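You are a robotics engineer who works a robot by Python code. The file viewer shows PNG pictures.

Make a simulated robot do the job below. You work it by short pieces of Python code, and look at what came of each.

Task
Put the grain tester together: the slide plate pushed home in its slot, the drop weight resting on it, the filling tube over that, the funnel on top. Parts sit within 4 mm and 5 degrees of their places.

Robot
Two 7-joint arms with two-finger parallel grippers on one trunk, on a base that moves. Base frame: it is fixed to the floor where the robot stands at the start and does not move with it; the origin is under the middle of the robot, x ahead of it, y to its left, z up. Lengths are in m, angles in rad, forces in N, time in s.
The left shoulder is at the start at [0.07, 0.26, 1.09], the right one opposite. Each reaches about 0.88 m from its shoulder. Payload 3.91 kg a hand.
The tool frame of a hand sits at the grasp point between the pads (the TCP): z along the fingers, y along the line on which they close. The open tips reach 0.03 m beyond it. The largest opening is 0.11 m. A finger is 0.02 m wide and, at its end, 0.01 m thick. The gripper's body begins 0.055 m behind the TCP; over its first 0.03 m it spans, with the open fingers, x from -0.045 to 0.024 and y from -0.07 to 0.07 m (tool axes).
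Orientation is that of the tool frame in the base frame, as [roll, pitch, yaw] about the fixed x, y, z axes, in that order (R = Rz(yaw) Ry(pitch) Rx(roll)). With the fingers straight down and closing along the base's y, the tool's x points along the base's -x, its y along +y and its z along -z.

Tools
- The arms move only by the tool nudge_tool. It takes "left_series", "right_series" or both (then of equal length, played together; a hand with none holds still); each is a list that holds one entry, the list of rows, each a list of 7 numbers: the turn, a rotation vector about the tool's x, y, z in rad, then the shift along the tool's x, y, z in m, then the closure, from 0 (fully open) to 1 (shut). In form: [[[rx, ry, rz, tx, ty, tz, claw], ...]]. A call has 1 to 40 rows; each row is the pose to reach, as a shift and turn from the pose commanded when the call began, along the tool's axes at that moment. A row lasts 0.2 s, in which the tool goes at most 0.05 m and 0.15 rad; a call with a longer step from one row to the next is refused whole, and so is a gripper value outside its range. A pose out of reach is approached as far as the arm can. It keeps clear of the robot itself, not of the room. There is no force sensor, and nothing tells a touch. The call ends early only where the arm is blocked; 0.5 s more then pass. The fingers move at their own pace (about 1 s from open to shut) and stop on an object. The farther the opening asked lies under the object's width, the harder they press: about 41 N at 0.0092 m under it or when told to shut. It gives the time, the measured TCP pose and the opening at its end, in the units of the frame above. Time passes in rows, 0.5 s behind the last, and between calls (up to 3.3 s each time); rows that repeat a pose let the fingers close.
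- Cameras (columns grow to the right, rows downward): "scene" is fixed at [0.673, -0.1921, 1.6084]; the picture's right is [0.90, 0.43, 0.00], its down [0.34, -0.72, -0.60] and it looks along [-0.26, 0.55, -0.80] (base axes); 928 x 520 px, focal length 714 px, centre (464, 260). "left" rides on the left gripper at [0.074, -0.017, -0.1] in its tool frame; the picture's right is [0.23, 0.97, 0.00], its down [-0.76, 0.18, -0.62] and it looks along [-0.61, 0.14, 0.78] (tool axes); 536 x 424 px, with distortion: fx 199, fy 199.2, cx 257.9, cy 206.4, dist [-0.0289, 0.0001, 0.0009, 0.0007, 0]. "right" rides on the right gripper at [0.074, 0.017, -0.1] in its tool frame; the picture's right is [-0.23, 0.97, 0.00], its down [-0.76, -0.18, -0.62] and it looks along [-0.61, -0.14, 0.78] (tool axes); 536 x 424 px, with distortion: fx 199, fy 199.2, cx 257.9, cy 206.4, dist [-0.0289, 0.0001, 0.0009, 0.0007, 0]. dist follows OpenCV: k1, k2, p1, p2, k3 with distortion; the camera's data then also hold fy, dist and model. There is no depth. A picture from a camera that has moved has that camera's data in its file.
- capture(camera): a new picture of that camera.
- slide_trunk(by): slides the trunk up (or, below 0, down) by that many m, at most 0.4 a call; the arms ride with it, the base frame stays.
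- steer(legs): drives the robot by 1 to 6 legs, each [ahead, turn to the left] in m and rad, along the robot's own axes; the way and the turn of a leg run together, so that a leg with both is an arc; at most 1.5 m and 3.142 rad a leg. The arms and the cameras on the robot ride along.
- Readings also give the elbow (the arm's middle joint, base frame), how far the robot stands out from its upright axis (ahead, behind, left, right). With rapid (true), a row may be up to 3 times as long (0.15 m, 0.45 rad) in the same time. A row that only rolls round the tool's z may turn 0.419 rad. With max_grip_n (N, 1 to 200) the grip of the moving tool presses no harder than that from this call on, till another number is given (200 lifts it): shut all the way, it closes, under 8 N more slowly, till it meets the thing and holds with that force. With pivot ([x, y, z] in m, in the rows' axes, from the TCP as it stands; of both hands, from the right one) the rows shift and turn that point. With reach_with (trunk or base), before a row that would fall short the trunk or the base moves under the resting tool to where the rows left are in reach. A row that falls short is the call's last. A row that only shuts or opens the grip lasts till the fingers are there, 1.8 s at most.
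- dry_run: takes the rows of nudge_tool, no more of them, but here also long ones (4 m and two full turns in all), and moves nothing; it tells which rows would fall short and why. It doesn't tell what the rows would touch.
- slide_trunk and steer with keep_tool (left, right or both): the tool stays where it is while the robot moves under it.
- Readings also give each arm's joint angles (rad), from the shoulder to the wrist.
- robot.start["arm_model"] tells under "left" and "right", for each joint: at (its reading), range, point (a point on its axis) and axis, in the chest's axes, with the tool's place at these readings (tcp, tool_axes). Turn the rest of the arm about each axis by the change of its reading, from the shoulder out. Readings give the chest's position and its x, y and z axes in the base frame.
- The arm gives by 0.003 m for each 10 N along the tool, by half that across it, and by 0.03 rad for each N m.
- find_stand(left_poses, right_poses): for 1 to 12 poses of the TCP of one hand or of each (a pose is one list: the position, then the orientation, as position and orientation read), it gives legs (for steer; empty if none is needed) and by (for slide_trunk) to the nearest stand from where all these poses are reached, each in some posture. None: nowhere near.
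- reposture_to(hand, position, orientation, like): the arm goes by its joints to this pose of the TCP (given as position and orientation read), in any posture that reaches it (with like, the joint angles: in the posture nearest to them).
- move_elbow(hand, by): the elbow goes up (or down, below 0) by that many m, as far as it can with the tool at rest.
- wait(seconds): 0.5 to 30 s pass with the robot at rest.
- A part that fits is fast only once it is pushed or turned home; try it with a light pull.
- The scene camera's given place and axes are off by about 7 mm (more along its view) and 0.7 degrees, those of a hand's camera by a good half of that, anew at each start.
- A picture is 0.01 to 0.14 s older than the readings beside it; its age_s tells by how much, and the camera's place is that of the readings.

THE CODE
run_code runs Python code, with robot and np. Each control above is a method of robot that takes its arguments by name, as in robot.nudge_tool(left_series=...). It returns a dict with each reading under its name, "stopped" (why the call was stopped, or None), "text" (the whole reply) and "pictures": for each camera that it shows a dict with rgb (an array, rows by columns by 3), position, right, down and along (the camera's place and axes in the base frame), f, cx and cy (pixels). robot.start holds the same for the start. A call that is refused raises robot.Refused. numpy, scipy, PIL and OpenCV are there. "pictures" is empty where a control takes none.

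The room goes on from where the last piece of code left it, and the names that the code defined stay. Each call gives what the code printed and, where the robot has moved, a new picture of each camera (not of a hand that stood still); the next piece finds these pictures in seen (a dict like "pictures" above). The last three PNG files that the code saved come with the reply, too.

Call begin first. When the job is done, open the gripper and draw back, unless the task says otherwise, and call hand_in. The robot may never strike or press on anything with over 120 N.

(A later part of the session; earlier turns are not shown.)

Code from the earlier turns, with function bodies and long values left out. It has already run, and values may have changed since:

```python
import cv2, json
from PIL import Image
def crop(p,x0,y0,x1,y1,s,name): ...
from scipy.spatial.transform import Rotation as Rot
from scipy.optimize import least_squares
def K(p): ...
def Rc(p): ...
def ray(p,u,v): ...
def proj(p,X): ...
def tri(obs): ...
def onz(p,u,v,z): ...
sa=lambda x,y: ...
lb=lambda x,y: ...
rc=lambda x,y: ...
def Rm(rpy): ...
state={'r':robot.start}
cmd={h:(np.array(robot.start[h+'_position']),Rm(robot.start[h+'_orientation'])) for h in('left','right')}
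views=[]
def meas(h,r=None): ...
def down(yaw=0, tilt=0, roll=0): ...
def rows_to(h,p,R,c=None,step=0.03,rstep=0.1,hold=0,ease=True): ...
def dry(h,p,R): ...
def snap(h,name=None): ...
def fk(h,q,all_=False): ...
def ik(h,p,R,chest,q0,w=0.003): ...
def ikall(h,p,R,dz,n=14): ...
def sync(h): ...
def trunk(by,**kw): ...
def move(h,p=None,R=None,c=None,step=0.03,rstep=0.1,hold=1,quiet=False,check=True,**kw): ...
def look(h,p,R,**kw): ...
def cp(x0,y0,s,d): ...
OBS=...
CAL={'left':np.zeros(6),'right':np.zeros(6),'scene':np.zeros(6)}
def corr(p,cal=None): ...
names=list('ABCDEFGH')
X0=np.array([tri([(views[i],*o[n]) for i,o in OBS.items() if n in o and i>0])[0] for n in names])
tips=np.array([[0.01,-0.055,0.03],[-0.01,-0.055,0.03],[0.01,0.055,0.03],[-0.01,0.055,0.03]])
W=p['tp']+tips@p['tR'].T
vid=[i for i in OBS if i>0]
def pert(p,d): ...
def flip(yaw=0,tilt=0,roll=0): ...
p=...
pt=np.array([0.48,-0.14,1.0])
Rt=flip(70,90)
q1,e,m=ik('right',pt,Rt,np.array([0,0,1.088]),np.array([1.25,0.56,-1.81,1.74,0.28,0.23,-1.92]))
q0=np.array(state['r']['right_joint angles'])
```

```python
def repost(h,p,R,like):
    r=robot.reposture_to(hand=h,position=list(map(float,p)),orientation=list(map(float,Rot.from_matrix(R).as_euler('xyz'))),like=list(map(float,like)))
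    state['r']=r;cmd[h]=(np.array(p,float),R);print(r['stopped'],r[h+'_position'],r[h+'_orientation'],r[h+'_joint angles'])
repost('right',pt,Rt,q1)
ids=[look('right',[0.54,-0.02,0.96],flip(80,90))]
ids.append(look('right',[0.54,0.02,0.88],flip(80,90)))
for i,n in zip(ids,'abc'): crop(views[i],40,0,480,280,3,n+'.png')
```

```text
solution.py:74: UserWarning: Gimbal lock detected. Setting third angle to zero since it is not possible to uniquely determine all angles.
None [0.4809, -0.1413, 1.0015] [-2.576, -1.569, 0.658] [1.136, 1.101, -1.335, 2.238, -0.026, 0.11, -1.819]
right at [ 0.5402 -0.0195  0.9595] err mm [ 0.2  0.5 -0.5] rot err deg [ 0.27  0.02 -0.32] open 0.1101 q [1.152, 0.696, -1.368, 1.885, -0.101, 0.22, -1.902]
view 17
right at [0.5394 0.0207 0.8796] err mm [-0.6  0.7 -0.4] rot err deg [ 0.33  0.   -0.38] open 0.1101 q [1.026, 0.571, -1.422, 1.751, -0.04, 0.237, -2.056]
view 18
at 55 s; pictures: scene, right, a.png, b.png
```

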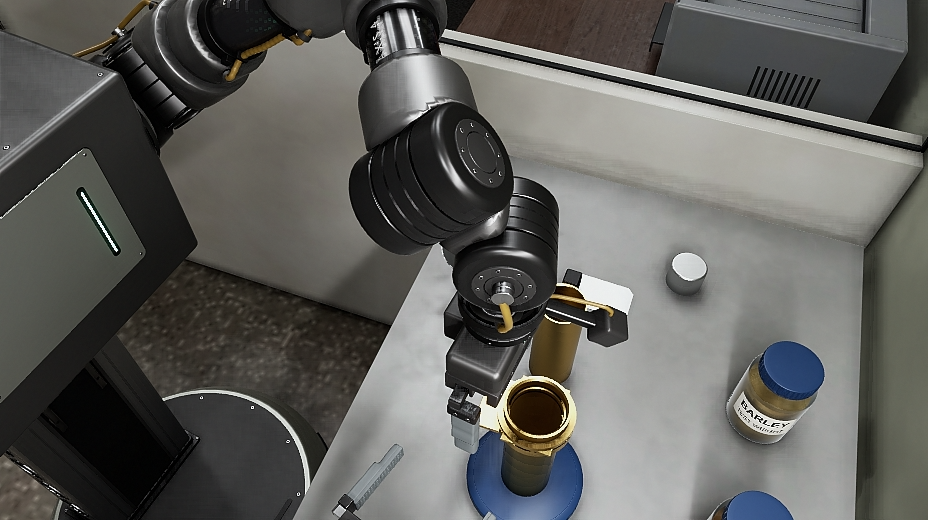

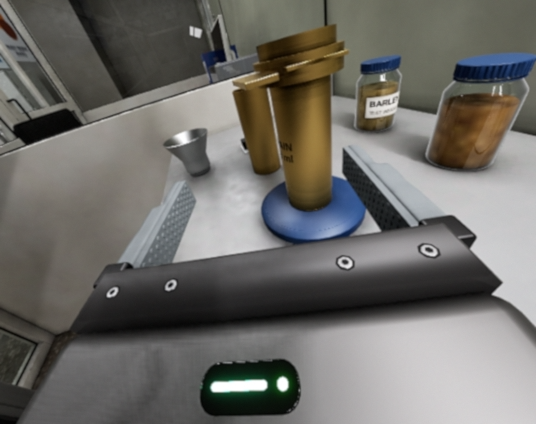

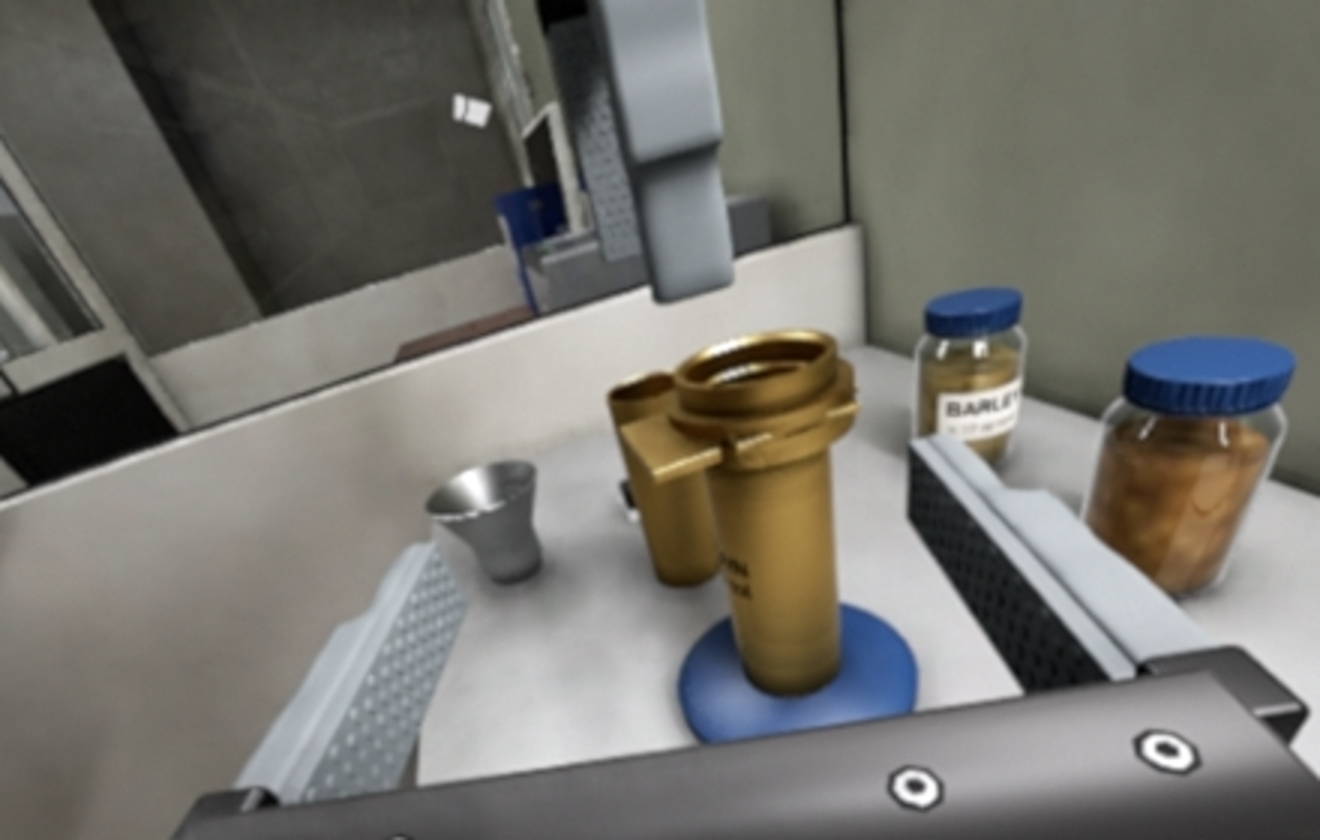

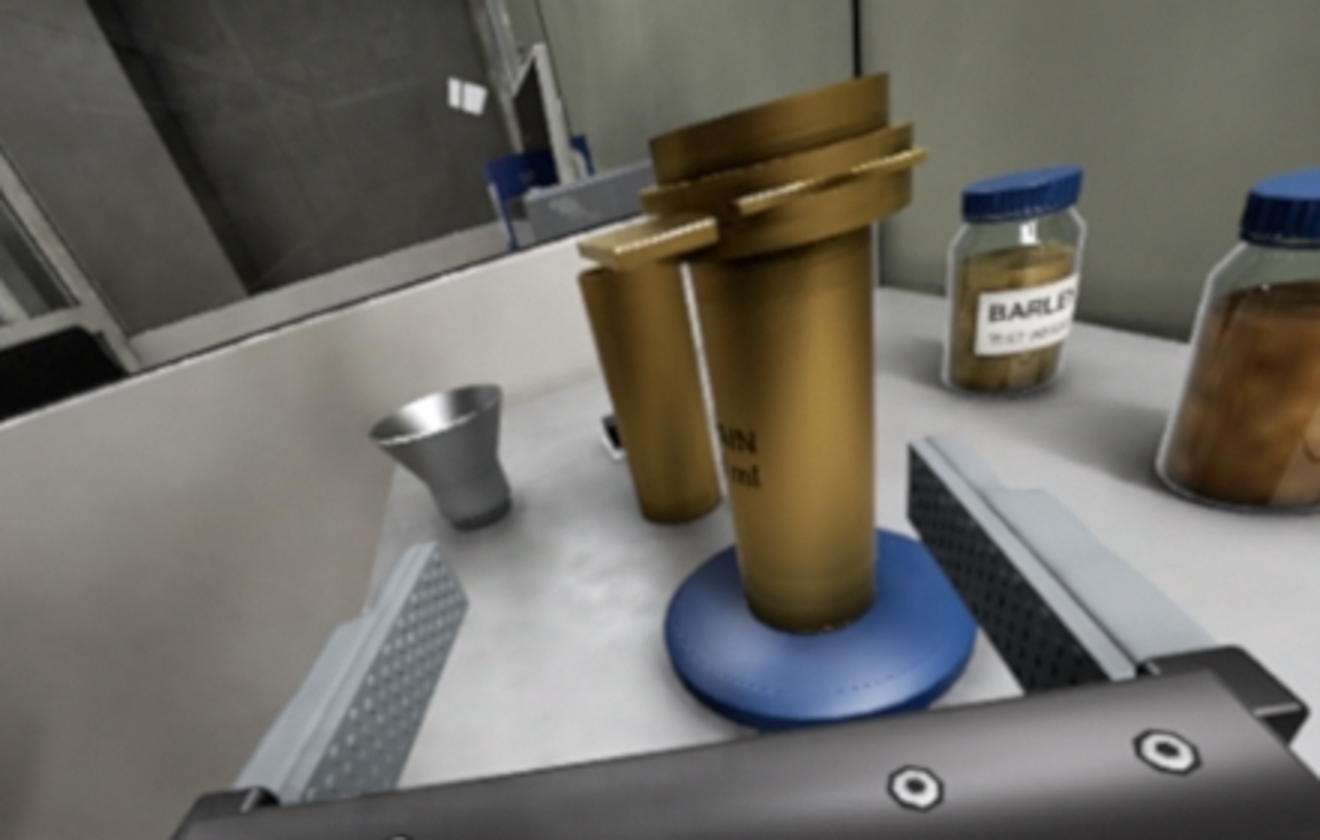

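```python
ids=[look('right',[0.535,0.07,0.868],flip(50,90))]
ids.append(look('right',[0.56,0.10,0.868],flip(40,90)))
for i,n in zip(ids,'abc'): crop(views[i],160,0,420,160,5,n+'.png')
```

```text
right at [0.536  0.0696 0.8684] err mm [ 1.  -0.4  0.4] rot err deg [-0.02  0.16  0.17] open 0.1101 q [0.803, 0.382, -1.403, 1.916, 0.332, -0.473, -2.391]
view 19
right at [0.5601 0.0997 0.8675] err mm [ 0.1 -0.3 -0.5] rot err deg [ 0.08  0.06 -0.03] open 0.1101 q [0.754, 0.213, -1.381, 1.805, 0.513, -0.592, -2.569]
view 20
at 60 s; pictures: scene, right, a.png, b.png
```

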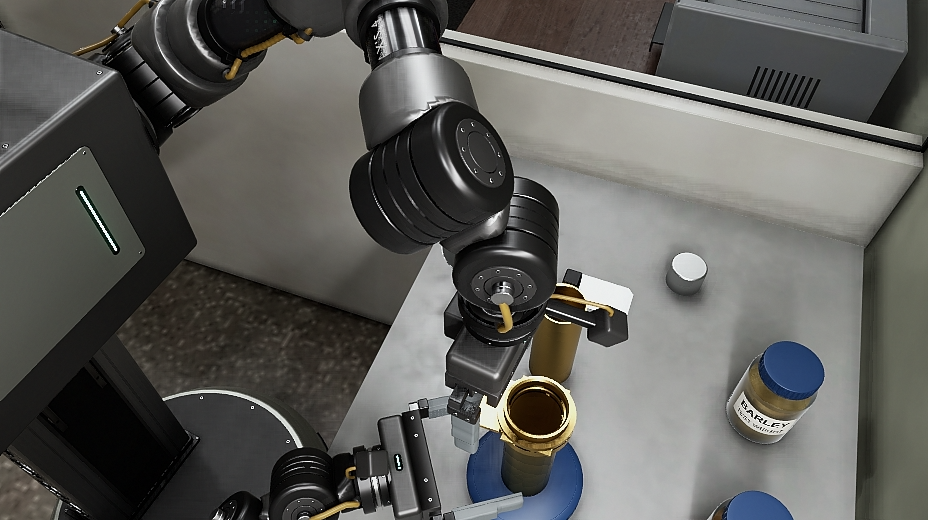

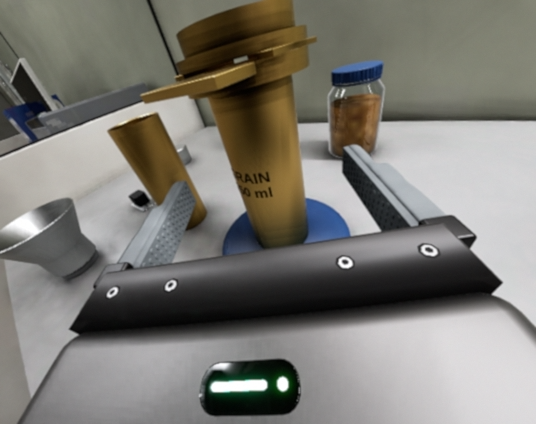

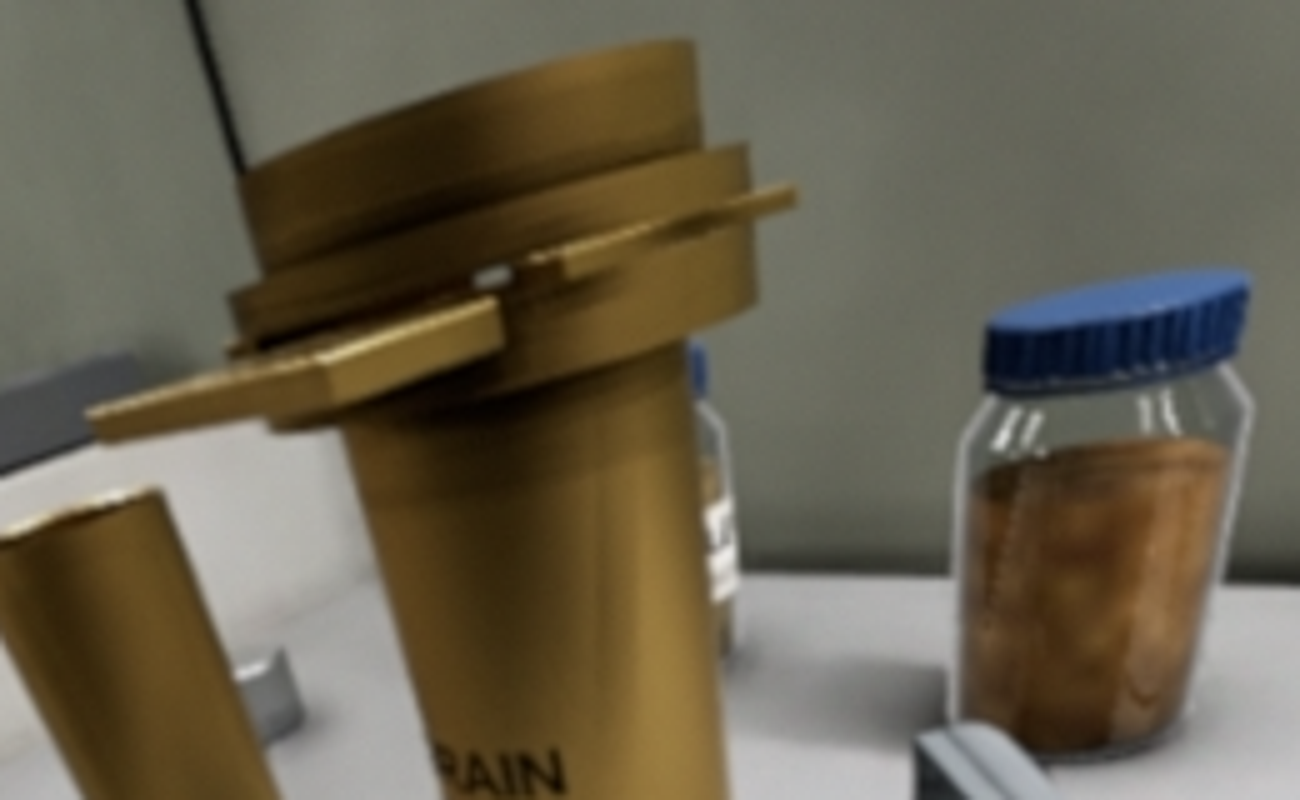

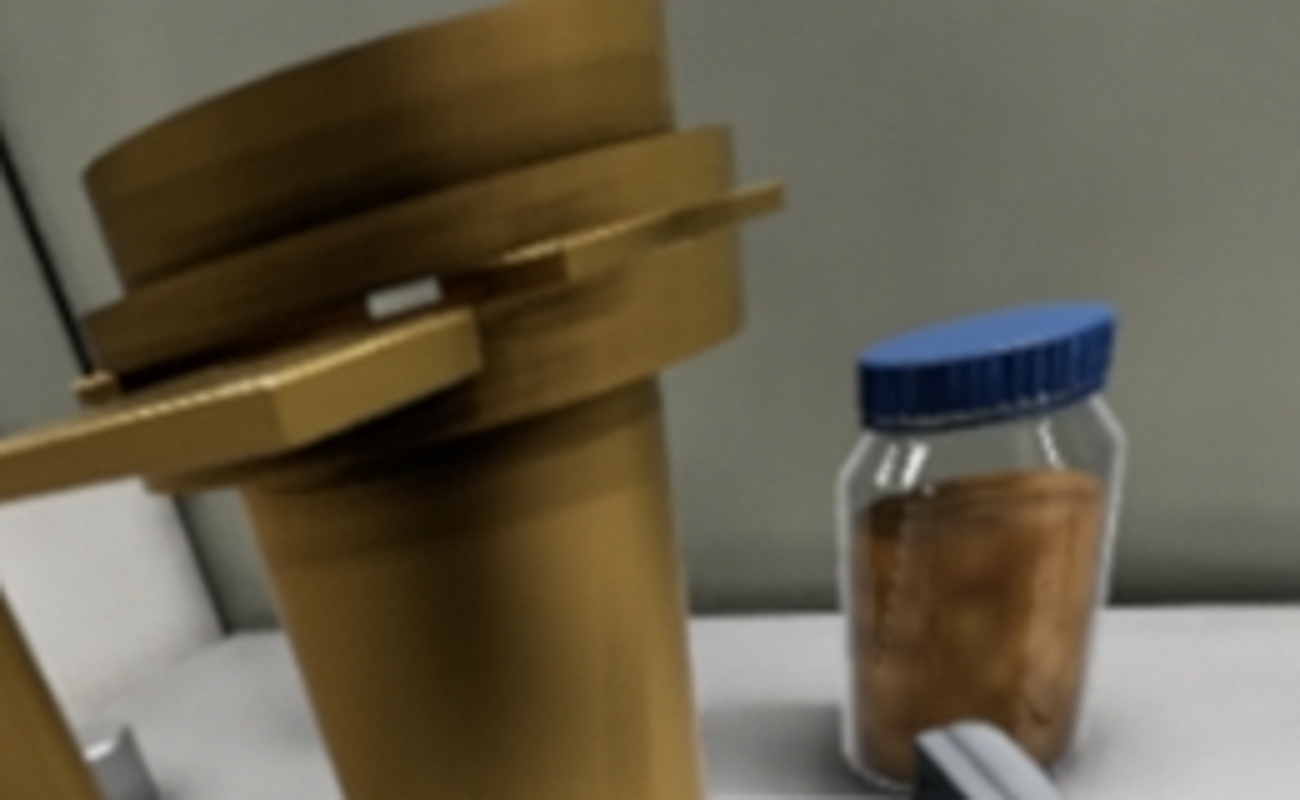

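```python
look('right',[0.53,0.03,0.872],flip(65,90))
ids=[look('left',[0.60,0.13,1.015],down(-174,0))]
ids.append(look('left',[0.61,0.13,1.02],down(-90,0)))
ids.append(look('left',[0.61,0.135,1.02],down(-264,0)) if False else look('left',[0.62,0.14,1.02],down(-30,0)))
for i,n in zip(ids,'abc'): crop(views[i],120,0,400,240,4,n+'.png')
```

```text
right at [0.5306 0.0293 0.8711] err mm [ 0.6 -0.7 -0.9] rot err deg [ 0.1   0.25 -0.05] open 0.1101 q [0.899, 0.552, -1.396, 1.902, 0.098, -0.138, -2.168]
view 21
left at [0.598  0.1288 1.0137] err mm [-2.  -1.2 -1.3] rot err deg [-0.12  0.28 -0.27] open 0.11 q [2.187, 0.094, -2.173, 1.272, -1.257, 0.74, -0.365]
view 22
left at [0.6089 0.1284 1.0197] err mm [-1.1 -1.6 -0.3] rot err deg [-0.17  0.15 -0.1 ] open 0.11 q [2.182, 0.066, -2.199, 1.197, -1.269, 0.775, 1.052]
view 23
left at [0.619  0.1371 1.0182] err mm [-1.  -2.9 -1.8] rot err deg [-0.1   0.12 -0.17] open 0.11 q [2.162, 0.059, -2.213, 1.129, -1.302, 0.785, 2.026]
view 24
at 74 s; pictures: scene, right, left, a.png, b.png, c.png
```

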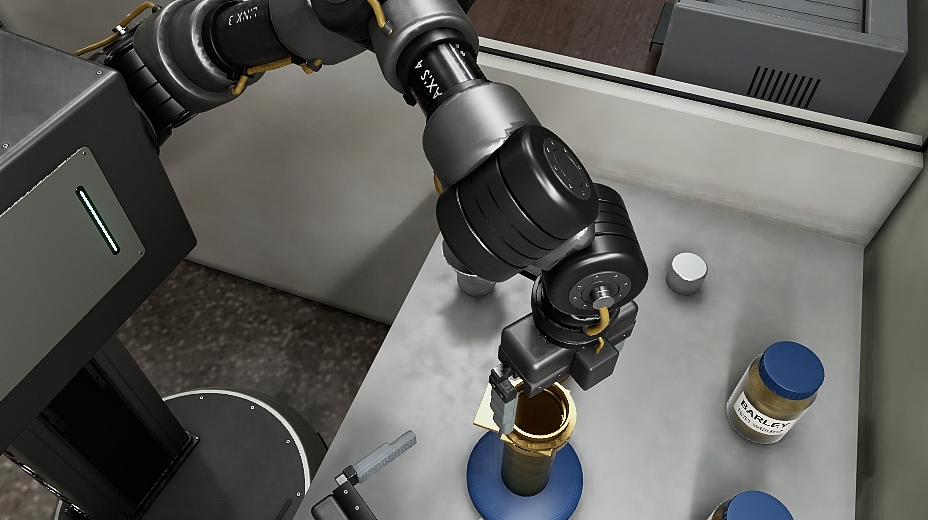

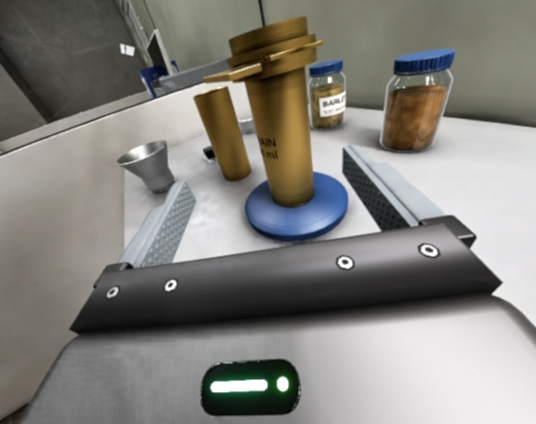

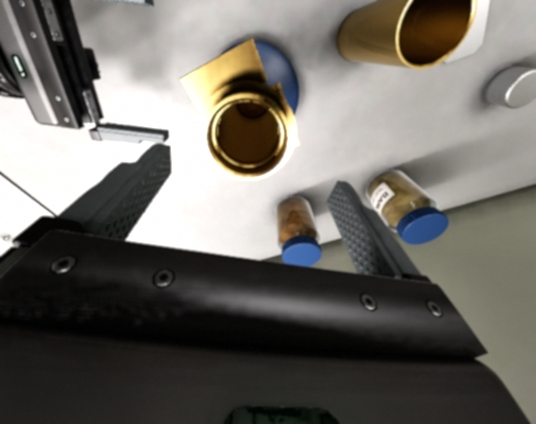

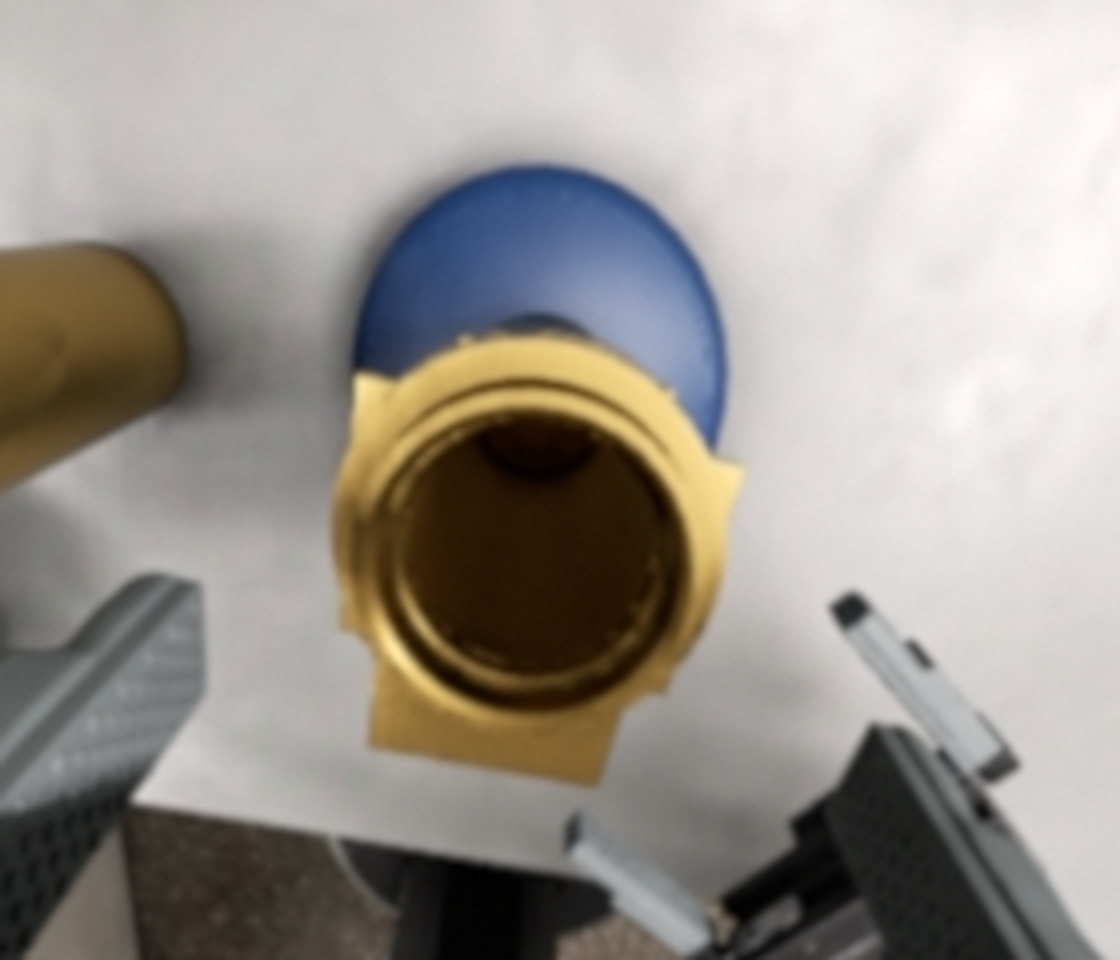

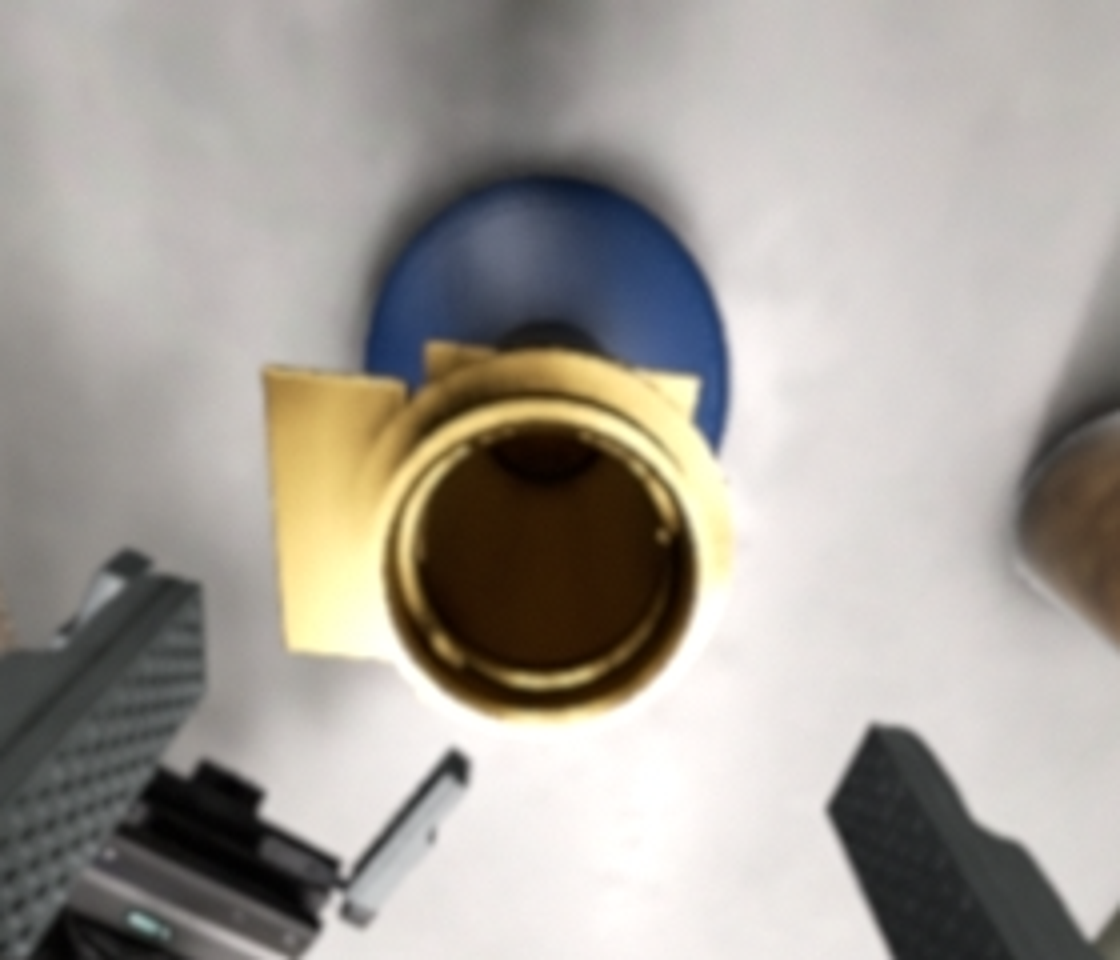

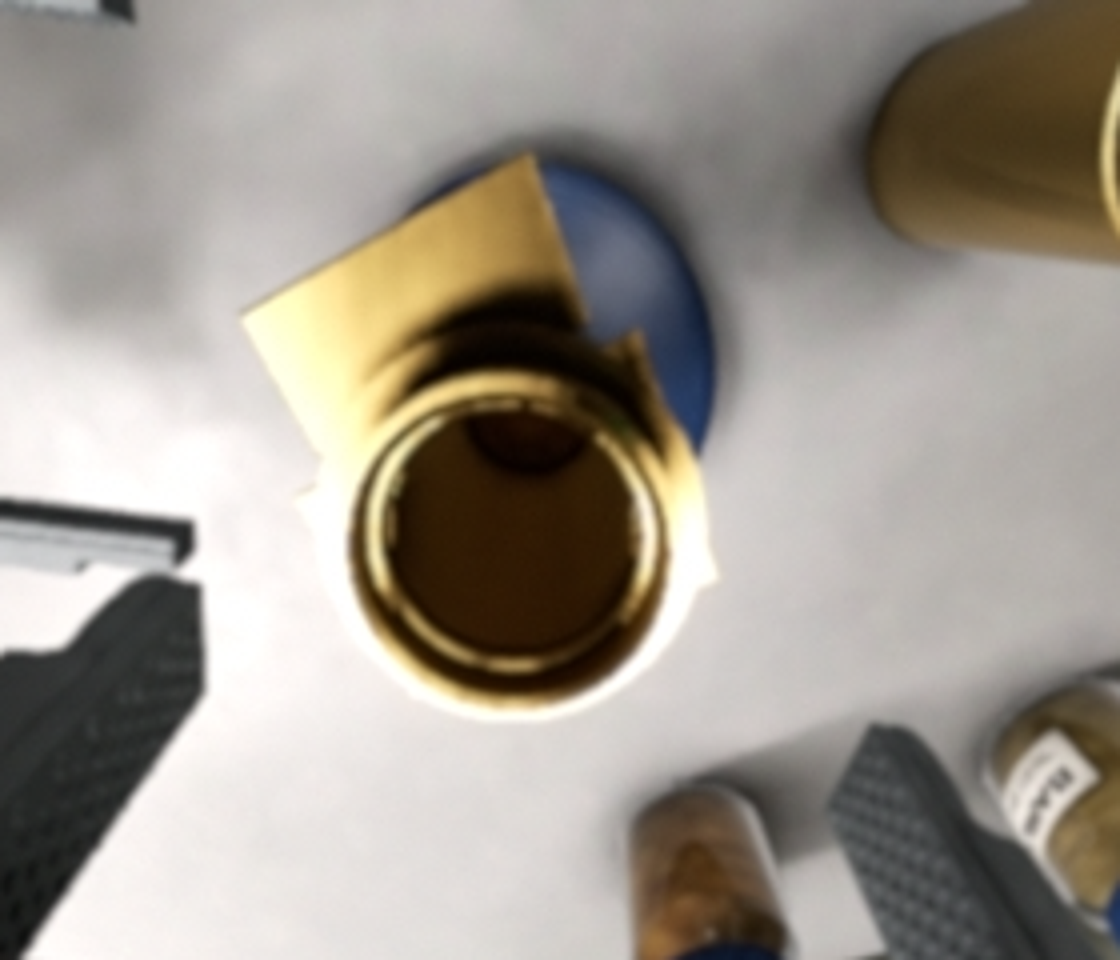

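```python
def add(i,d): OBS.setdefault(i,{}).update(d)
add(22,cp(120,0,4,dict(N=(356,373),M=(745,468),I=(668,692),J=(341,629),H=(369,746),G=(599,786))))
add(23,cp(120,0,4,dict(H=(264,369),G=(286,650),J=(426,343),N=(700,378))))
add(24,cp(120,0,4,dict(G=(241,317),H=(531,154),J=(640,332),I=(296,495),N=(719,579))))
add(16,cp(40,0,3,dict(N=(433,134),M=(744,177),I=(708,386),J=(449,356))))
add(6,cp(80,0,3,dict(I=(398,266),J=(662,298),M=(400,443),N=(627,468))))
add(7,cp(80,0,3,dict(I=(411,305),J=(683,342))))
add(5,cp(80,0,3,dict(I=(389,437),J=(595,459))))
add(18,cp(40,0,3,dict(G=(615,252),H=(579,243),I=(738,203),M=(926,149))))
add(19,cp(160,0,5,dict(G=(326,359),Gb=(333,404),H=(85,412),Hb=(98,444),I=(563,247),Ib=(567,280),M=(796,183),Mb=(797,206))))
add(20,cp(160,0,5,dict(G=(270,381),Gb=(283,446),I=(563,243),Ib=(568,282),M=(782,181),Mb=(784,208),J=(75,380),Jb=(82,406))))
add(17,cp(40,0,3,dict(G=(655,472),H=(620,428),M=(857,404))))
add(2,cp(270,70,4,dict(H=(312,572),G=(199,600))))
PAR=dict(mx=.61,my=.135,myaw=.11,zs=.938,Ls=.062,ws=.03,ts=.004,hs=.003,Lr=.028,Lr2=.028,wr=.034,
 px=.5404,py=.428,pyaw=.085,pz=.765,pL=.101,pw=.028,pc=.009,pc2=.009)
def frame(x,y,yaw,pts):
    pts=np.atleast_2d(np.array(pts,float));c,s=np.cos(yaw),np.sin(yaw)
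    return np.c_[x+c*pts[:,0]-s*pts[:,1],y+s*pts[:,0]+c*pts[:,1],pts[:,2]]
def points(P):
    g=type('o',(),P);o={}
    loc=dict(G=(-g.Ls,-g.ws,g.zs),H=(-g.Ls,g.ws,g.zs),Gb=(-g.Ls,-g.ws,g.zs-g.ts),Hb=(-g.Ls,g.ws,g.zs-g.ts),
     I=(-g.Lr,-g.wr,g.zs+g.hs),J=(-g.Lr,g.wr,g.zs+g.hs),M=(g.Lr2,-g.wr,g.zs+g.hs),N=(g.Lr2,g.wr,g.zs+g.hs),Ib=(-g.Lr,-g.wr,g.zs),Jb=(-g.Lr,g.wr,g.zs),Mb=(g.Lr2,-g.wr,g.zs))
    o.update(zip(loc,frame(g.mx,g.my,g.myaw,list(loc.values()))))
    loc=dict(A=(0,-g.pw,g.pz),B=(0,g.pw,g.pz),C=(g.pL-g.pc,-g.pw,g.pz),F=(g.pL-g.pc,g.pw,g.pz),D=(g.pL,-g.pw+g.pc2,g.pz),E=(g.pL,g.pw-g.pc2,g.pz))
    o.update(zip(loc,frame(g.px,g.py,g.pyaw,list(loc.values()))))
    return o
# average the two noisy copies of each hand pose (reading, camera data)
NOM={}
for h in('left','right'):
    vs=[v for v in views if v['cam']==h]
    NOM[h]=(np.mean([v['tR'].T@(v['position']-v['tp']) for v in vs],0),Rot.from_matrix([v['tR'].T@Rc(v) for v in vs]).mean().as_matrix())
    print(h,NOM[h][0],np.std([v['tR'].T@(v['position']-v['tp']) for v in vs],0))
def avg(v):
    if v['cam']=='scene': return v
    t,R=NOM[v['cam']];q=dict(v)
    q['position']=(v['position']+v['tp']+v['tR']@t)/2
    q['right'],q['down'],q['along']=Rot.from_matrix([Rc(v),v['tR']@R]).mean().as_matrix().T
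    return q
DV={}
def cam(i,cal=None,d=None):
    q=corr(avg(views[i]),cal)
    d=DV.get(i) if d is None else d
    return pert(q,d) if d is not None and q['cam']!='scene' else q
keys=list(PAR);vid=[i for i in OBS if i>0]
def unpack(x):
    n=len(keys);return {'left':x[:6],'scene':x[6:12],'right':x[12:18]},dict(zip(keys,x[18:18+n])),x[18+n:].reshape(-1,6)
def res(x):
    cal,P,D=unpack(x);pt=points(P);out=[]
    for i,o in OBS.items():
        q=cam(i,cal,D[vid.index(i)] if i>0 else None)
        out.append((proj(q,[pt[n] for n in o])-np.array(list(o.values()))).ravel()/0.35)
    out+=[x[:3]/0.007,x[3:6]/[.003,.003,.007],x[6:9]/0.012,x[9:12]/0.008,x[12:15]/0.007,x[15:18]/[.003,.003,.007],(D[:,:3]/0.0015).ravel(),(D[:,3:]/0.0006).ravel(),[(P['Lr']-P['Lr2'])/1e-4]]
    return np.concatenate(out)
s=least_squares(res,np.r_[CAL['left'],CAL['scene'],np.zeros(6),list(PAR.values()),np.zeros(6*len(vid))],x_scale=0.001,loss='soft_l1',f_scale=2)
cal,P,D=unpack(s.x);sd=np.sqrt(np.diag(np.linalg.inv(s.jac.T@s.jac)))
for k in cal: print(k,np.degrees(cal[k][:3]),cal[k][3:]*1000)
for j,k in enumerate(keys): print(k,round(P[k],4),round(sd[18+j],4),end='; ')
print(s.cost);k=0
for i,o in OBS.items(): print(i,np.round(s.fun[k:k+2*len(o)]*.35,1), np.round(D[vid.index(i)]*1000,1) if i else '');k+=2*len(o)
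CAL.update(cal);PAR.update(P);DV=dict(zip(vid,D))
```

```text
left [ 0.0735 -0.0172 -0.0996] [0.0009 0.0009 0.0008]
right [ 0.074   0.0168 -0.1005] [0.0006 0.0006 0.0008]
left [ 0.3838 -0.1606  0.4313] [ 1.9848  1.2199 12.3914]
scene [ 0.6635  0.0218 -0.9209] [ 3.9327 -0.1987  4.1486]
right [-0.3666  0.0399 -0.1542] [-2.4291 -1.6593  4.4915]
mx 0.6064 0.0003; my 0.1347 0.0002; myaw 0.1037 0.0019; zs 0.9357 0.0008; Ls 0.0576 0.0002; ws 0.0298 0.0001; ts 0.0044 0.0001; hs 0.003 0.0001; Lr 0.0258 0.0001; Lr2 0.0258 0.0001; wr 0.0379 0.0001; px 0.5403 0.0003; py 0.4282 0.0003; pyaw 0.0821 0.0021; pz 0.7627 0.0012; pL 0.1026 0.0004; pw 0.028 0.0001; pc 0.0088 0.0002; pc2 0.0088 0.0001; 111.54536089366934
10 [-0.3 -0.2 -0.1 -0.2  0.6 -0.2  0.7  0.  -0.8  0.4  0.2  0.8] [ 0.4 -0.2  0.6  0.2  0.4  0.8]
9 [-0.2 -0.1 -0.1  0.5 -0.1 -0.5  0.2 -0.3 -0.   0.3  0.5  0.2] [ 0.4 -0.6 -0.1  0.6  0.3 -0. ]
11 [ 0.2 -0.7  0.3 -0.3 -0.3  0.5 -0.6  0.4] [-0.1 -0.3 -0.8  0.4 -0.7 -0.2]
12 [-0.2  0.1  0.3  0.4  0.2 -0.1  0.  -0.4  0.1 -0.1 -0.9 -0.3] [ 0.6  0.6  0.9 -0.5  0.9 -0.3]
13 [-0.  -0.3 -0.7 -0.1  0.1  0.1 -0.2  0.4  0.4 -0.4  0.5  0.4] [-0.1  0.3  0.4 -0.5  0.1  0.1]
14 [ 0.  -0.1  0.1  0.2] [-0.5  0.2 -0.3 -0.2 -0.4 -0. ]
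15 [-0.1 -0.7  0.1  0.7 -0.2  0.   0.4 -0.1  0.5  0.2 -0.6 -0.3] [ 0.3 -0.3 -0.5  0.1 -0.3 -0.6]
8 [-0.1 -0.1 -0.1  0.1] [-0.7 -0.5 -0.2  0.4 -0.5 -0.2]
5 [ 0.5 -0.4 -0.4  0.2  0.9 -0.3 -0.6  0.3  0.  -0.1  0.1  0.1] [ 0.8  0.4 -0.6 -0.4  0.7 -0.2]
6 [-0.4 -0.1 -0.1  0.1  0.  -0.1  0.6  0.8  0.2 -0.1 -0.2 -0.2] [ 0.1 -0.  -0.3  0.5  0.1  0.2]
7 [-0.4 -0.4 -0.2  0.7  0.3 -0.5  0.3  0.1] [ 0.4  0.4 -0.7 -0.5 -0.3 -0.2]
16 [ 0.2 -0.6 -0.   0.3 -0.1 -0.1 -0.2 -0.1  0.   0.2  0.2  0.1] [-0.4 -0.2  0.1  0.1 -0.2 -0.3]
1 [-0.2 -0.1  0.1  0.3  0.3 -0.4 -0.2  0.2] [-0.9  0.4  0.1  0.  -0.5  0.8]
0 [ 0.1  0.3 -0.  -0.2 -0.2  0.2  0.1 -0.7  0.2  0.  -0.1  0.3] 
22 [ 0.3  0.2  0.1 -0.5 -0.3  0.2 -0.1 -0.1 -0.1 -0.   0.   0.3] [-0.2  0.2 -0.2  0.1 -0.3  0.1]
23 [-0.3 -0.2  0.5  0.   0.2 -0.  -0.4  0.1] [ 0.1  0.2  0.2 -0.5  0.2 -0.4]
24 [-0.1  0.1 -0.2 -0.2  0.1 -0.4  0.2  1.   0.1 -0.1] [ 0.1  0.3  1.5 -0.3  0.5  0.5]
18 [-0.  -0.2 -0.7 -0.4  0.7  0.  -0.1  0.3] [ 1.   0.7  0.5  0.1 -0.   1.1]
19 [-0.8 -0.4  0.4 -0.2  0.1  0.   0.2  0.2 -0.2  0.6 -0.1  0.2  0.1 -0.4  0.1  0.2] [-0.7  0.2 -0.5 -0.2  0.5 -0.5]
20 [-0.5 -0.   0.9 -0.2 -0.1 -0.1  0.1  0.2 -0.1 -0.5 -0.2  0.3 -0.3  0.3  0.4  0.2] [-1.2 -0.1  0.7  0.2  0.2 -0.6]
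17 [-0.3  0.1 -0.1 -0.2  0.8 -0. ] [ 0.3 -0.  -0.5  0.3 -0.5  0.3]
2 [ 0.3  0.1 -0.3 -0. ] [ 0.  -0.1 -0.1  0.  -0.1  0.1]
at 74 s; pictures: none, as the robot has not moved
```

```python
def toolcam(h):
    t,R=NOM[h];v=dict([v for v in views if v['cam']==h][0]);v['position']=t;v['right'],v['down'],v['along']=R.T
    return corr(v)
for h,l in(('left',[(390,438,-1),(394,518,-1),(897,545,1),(860,603,1)]),('right',[(438,545,-1),(468,603,-1),(910,443,1),(908,520,1)])):
    q=toolcam(h);print(h,q['position'])
    for x,y,sg in l:
        o,d=ray(q,40+x/3-.5,y/3-.5);print(o+d*(sg*0.055-o[1])/d[1])
c3=lambda i,x,y:(cam(i),40+x/3-.5,y/3-.5)
print('knob top ctr',tri([c3(10,614,255),c3(9,681,235),c3(12,515,367),c3(13,673,448),c3(15,298,261)]))
print('knob nose -y',tri([c3(10,560,296),c3(12,546,407),c3(13,716,420),c3(9,644,265)]))
print('knob nose +y',tri([c3(10,659,310),c3(12,549,332),c3(13,638,411),c3(9,709,276)]))
print('knob rear -y',tri([c3(12,483,402),c3(13,708,484),c3(14,628,86)]))
print('knob rear +y',tri([c3(12,481,326),c3(13,631,474),c3(14,553,75)]))
print('tube',tri([c3(8,596,440),c3(15,576,341),c3(1,727,494)]))
print('weight',tri([c3(10,752,742),c3(11,766,504),c3(12,1087,192),c3(9,767,607)]))
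print('funnel',tri([c3(14,671,480),(cam(3),317,88),(cam(0),477,247)]))
def overlay(q,curves,box,s,name=None,pts=None):
    x0,y0,x1,y1=box
    im=np.array(Image.fromarray(q['rgb'][y0:y1,x0:x1]).resize(((x1-x0)*s,(y1-y0)*s),Image.BICUBIC))
    cols=[(255,0,0),(0,255,0),(0,200,255),(255,0,255)]
    for j,c in enumerate(curves):
        uv=(proj(q,c)+0.5-[x0,y0])*s
        for u in uv:
            if np.all(np.abs(u)<5000): cv2.circle(im,(int(round(u[0])),int(round(u[1]))),1,cols[j%4],-1)
    if name: Image.fromarray(im).save(name)
    return im
def circ(x,y,z,r,n=60,a0=0,a1=360):
    a=np.radians(np.linspace(a0,a1,n,endpoint=False));return np.c_[x+r*np.cos(a),y+r*np.sin(a),np.full(n,z)]
def seg(a,b,n=20): return np.linspace(a,b,n)
g=PAR
cs=[circ(g['mx'],g['my'],g['zs']+.0225,.031),circ(g['mx'],g['my'],g['zs']+.009,.036),circ(g['mx'],g['my'],g['zs'],.023),circ(g['mx'],g['my'],g['zs']+.0225,.028)]
overlay(cam(19),cs,(160,0,420,160),5,'a.png');overlay(cam(7),cs,(190,40,330,190),7,'b.png');overlay(cam(0),cs,(465,365,585,465),9,'c.png');
```

```text
left [ 0.0655 -0.0133 -0.0907]
[ 0.0108 -0.055   0.0247]
[-0.0077 -0.055   0.0249]
[0.0101 0.055  0.0244]
[-0.0082  0.055   0.0266]
right [ 0.0731  0.0141 -0.096 ]
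[ 0.0102 -0.055   0.0284]
[-0.0078 -0.055   0.028 ]
[0.0132 0.055  0.0243]
[-0.0053  0.055   0.0239]
knob top ctr (array([0.5542, 0.4299, 0.785 ]), [0.0005, 0.0006, 0.0005, 0.0004, 0.0006])
knob nose -y (array([0.5659, 0.4187, 0.7853]), [0.0006, 0.0008, 0.0004, 0.0005])
knob nose +y (array([0.5638, 0.4432, 0.7863]), [0.0003, 0.0005, 0.0004, 0.0005])
knob rear -y (array([0.5437, 0.4156, 0.7834]), [0.0003, 0.0004, 0.0001])
knob rear +y (array([0.5416, 0.4408, 0.7837]), [0.0008, 0.0004, 0.0005])
tube (array([0.5772, 0.294 , 0.9049]), [0.0011, 0.0004, 0.0007])
weight (array([0.7018, 0.5125, 0.7953]), [0.0016, 0.0008, 0.0013, 0.0012])
funnel (array([0.4269, 0.375 , 0.8375]), [0.0033, 0.0032, 0.0032])
at 74 s; pictures: a.png, b.png, c.png
```

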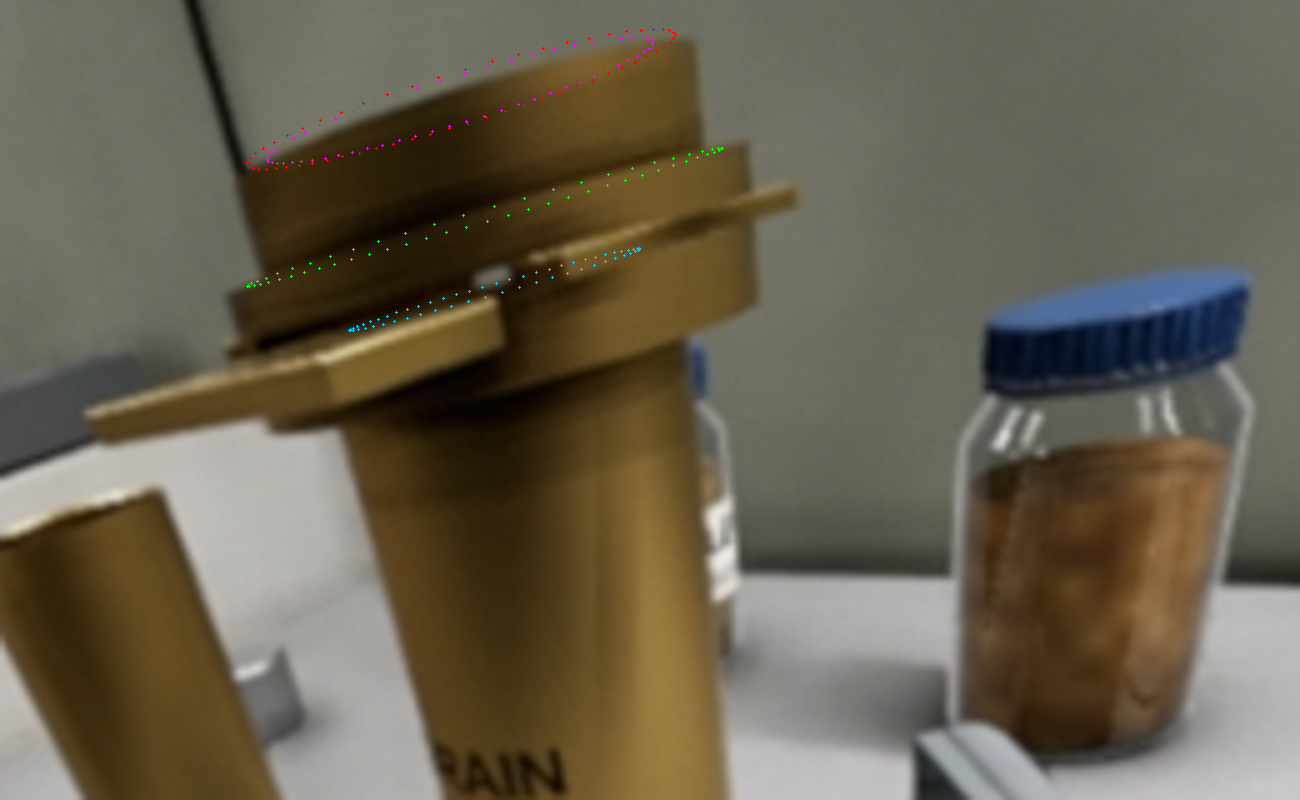

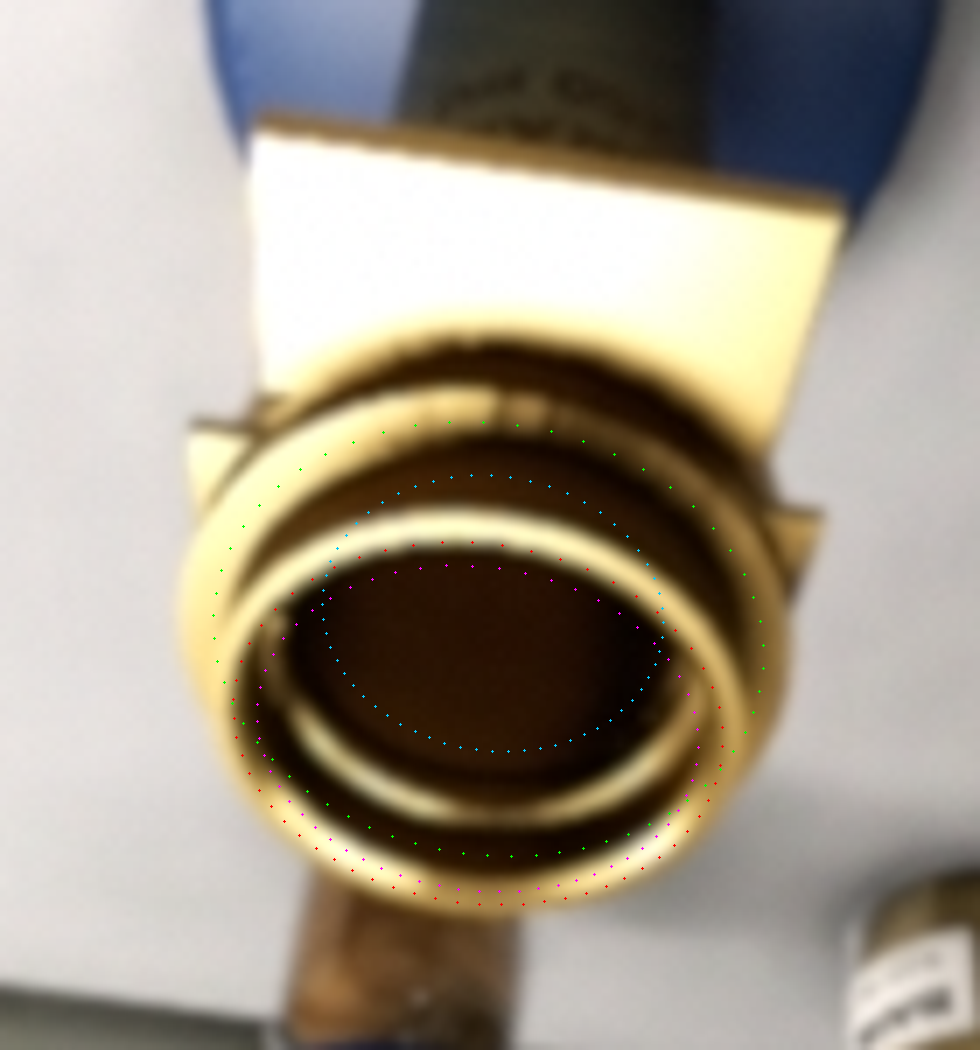

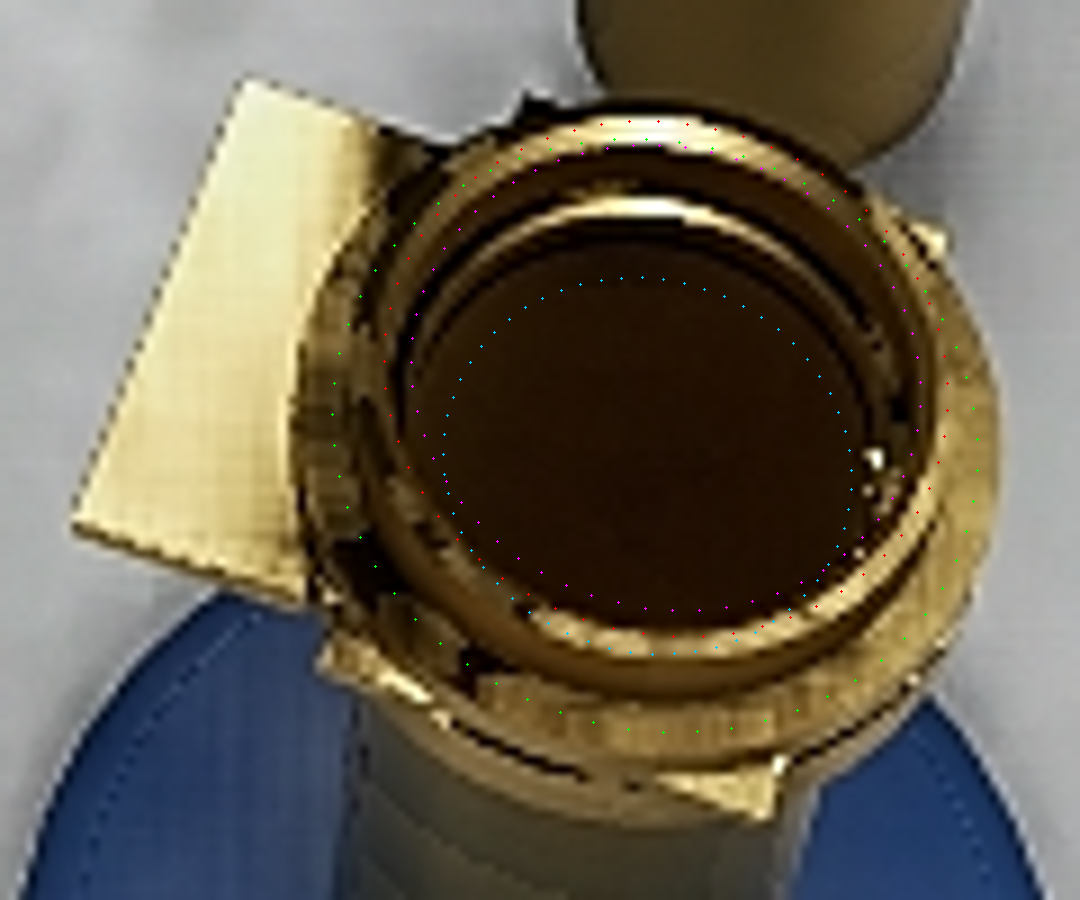

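```python
from scipy.ndimage import map_coordinates,gaussian_filter
def edges(q,C,Cout,pol,w=2.0,thr=6,chan=None):
    # C: curve points, Cout: points just outward; pol +1 brighter outward, -1 darker outward, 0 any (colour)
    uv=proj(q,C);n=proj(q,Cout)-uv
    t=np.gradient(uv,axis=0);t/=np.linalg.norm(t,axis=1,keepdims=True)+1e-9
    n2=np.c_[-t[:,1],t[:,0]];n=n2*np.sign((n2*n).sum(1))[:,None]
    ss=np.arange(-w-.5,w+.51,.1);im=q['rgb'].astype(float);H,W=im.shape[:2]
    pp=uv[:,None]+ss[None,:,None]*n[:,None]
    pr=np.stack([map_coordinates(im[...,c],[pp[...,1],pp[...,0]],order=3,mode='nearest') for c in range(3)],-1)
    gr=pr[:,10:]-pr[:,:-10];sm=ss[5:-5]
    sc=np.linalg.norm(gr,axis=2)/1.73 if pol==0 else pol*gr.mean(2)
    k=sc.argmax(1);ok=(sc.max(1)>thr)&(k>0)&(k<len(sm)-1)&(uv[:,0]>3)&(uv[:,0]<W-4)&(uv[:,1]>3)&(uv[:,1]<H-4)
    return ok,uv+sm[k][:,None]*n,n
def fitcirc(qs,x0,pol,fix=(),ws=(3,2,1.5,1.2),thr=8,verbose=True):
    x=np.array(x0,float);free=[i for i in range(4) if i not in fix]
    qs=[q if isinstance(q,tuple) else (q,0,360) for q in qs]
    for w in ws:
        E=[edges(q,circ(*x,90,a,b),circ(*(x+[0,0,0,.001]),90,a,b),pol,w,thr) for q,a,b in qs]
        def f(y,sep=False):
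            z=x.copy();z[free]=y
            o=[((proj(q,circ(*z,90,a,b))-e)*n).sum(1)[ok] for (q,a,b),(ok,e,n) in zip(qs,E)]
            return o if sep else np.concatenate(o)
        s=least_squares(f,x[free],x_scale=1e-3,loss='cauchy',f_scale=.4);x[free]=s.x
    if verbose: print(x,[(len(o),round(float(np.median(np.abs(o))),2)) for o in f(s.x,True) if len(o)])
    return x
print('socket inner');si=fitcirc([cam(i) for i in(0,6,7,16,22,23,24)],[g['mx'],g['my'],g['zs']+.021,.029],1)
print('tube outer');to=fitcirc([cam(i) for i in(0,1,5,6,8,15,16,3)],[.5772,.294,.903,.028],-1)
print('tube inner');ti=fitcirc([cam(i) for i in(0,1,5,6,7,8,15,16,3)],[.5772,.294,.903,.025],1)
print('weight');wt=fitcirc([cam(i) for i in(0,9,10,11,12)],[.7018,.5125,.794,.023],0)
print('funnel');fu=fitcirc([cam(i) for i in(0,14,3,1,2,19,21)],[.4269,.375,.8375,.047],0)
ims=[overlay(cam(12),[circ(*wt),circ(wt[0],wt[1],.761,wt[3])],(330,10,450,120),5),overlay(cam(11),[circ(*wt),circ(wt[0],wt[1],.761,wt[3])],(230,100,350,210),5)]
ims2=[overlay(cam(8),[circ(*to),circ(*ti),circ(to[0],to[1],.761,to[3])],(180,75,300,185),5),overlay(cam(0),[circ(*to),circ(*ti),circ(to[0],to[1],.761,to[3])],(500,275,620,385),5)]
Image.fromarray(np.vstack([np.hstack(ims),np.hstack(ims2)])).save('a.png')
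fc=[circ(*fu),circ(fu[0],fu[1],.761,.027),circ(fu[0],fu[1],.79,.027)]
Image.fromarray(np.vstack([np.hstack([overlay(cam(i),fc,b,6) for i,b in l]) for l in([(0,(430,205,530,305)),(20,(0,190,100,290))],[(13,(240,190,340,290)),(19,(30,140,130,240))])])).save('b.png')
```

```text
socket inner
[0.6072 0.1336 0.9566 0.03  ] [(71, 0.54), (44, 0.39), (42, 0.39), (66, 0.3), (61, 0.53), (44, 0.3), (49, 0.43)]
tube outer
[0.5764 0.2933 0.9122 0.0292] [(87, 0.29), (36, 0.37), (31, 0.31), (48, 0.18), (50, 0.27), (68, 0.21), (76, 0.19), (11, 0.92)]
tube inner
[0.5766 0.2936 0.9121 0.0265] [(83, 0.47), (85, 0.47), (77, 0.37), (87, 0.42), (48, 0.23), (90, 0.31), (88, 0.24), (77, 0.18), (75, 0.5)]
weight
[0.6995 0.511  0.7996 0.0253] [(75, 0.27), (86, 0.31), (80, 0.3), (83, 0.28), (72, 0.5)]
funnel
[0.4279 0.3738 0.8456 0.0483] [(76, 0.21), (70, 0.41), (90, 0.14), (10, 0.7), (90, 0.27), (70, 0.28), (68, 0.35)]
at 74 s; pictures: a.png, b.png
```

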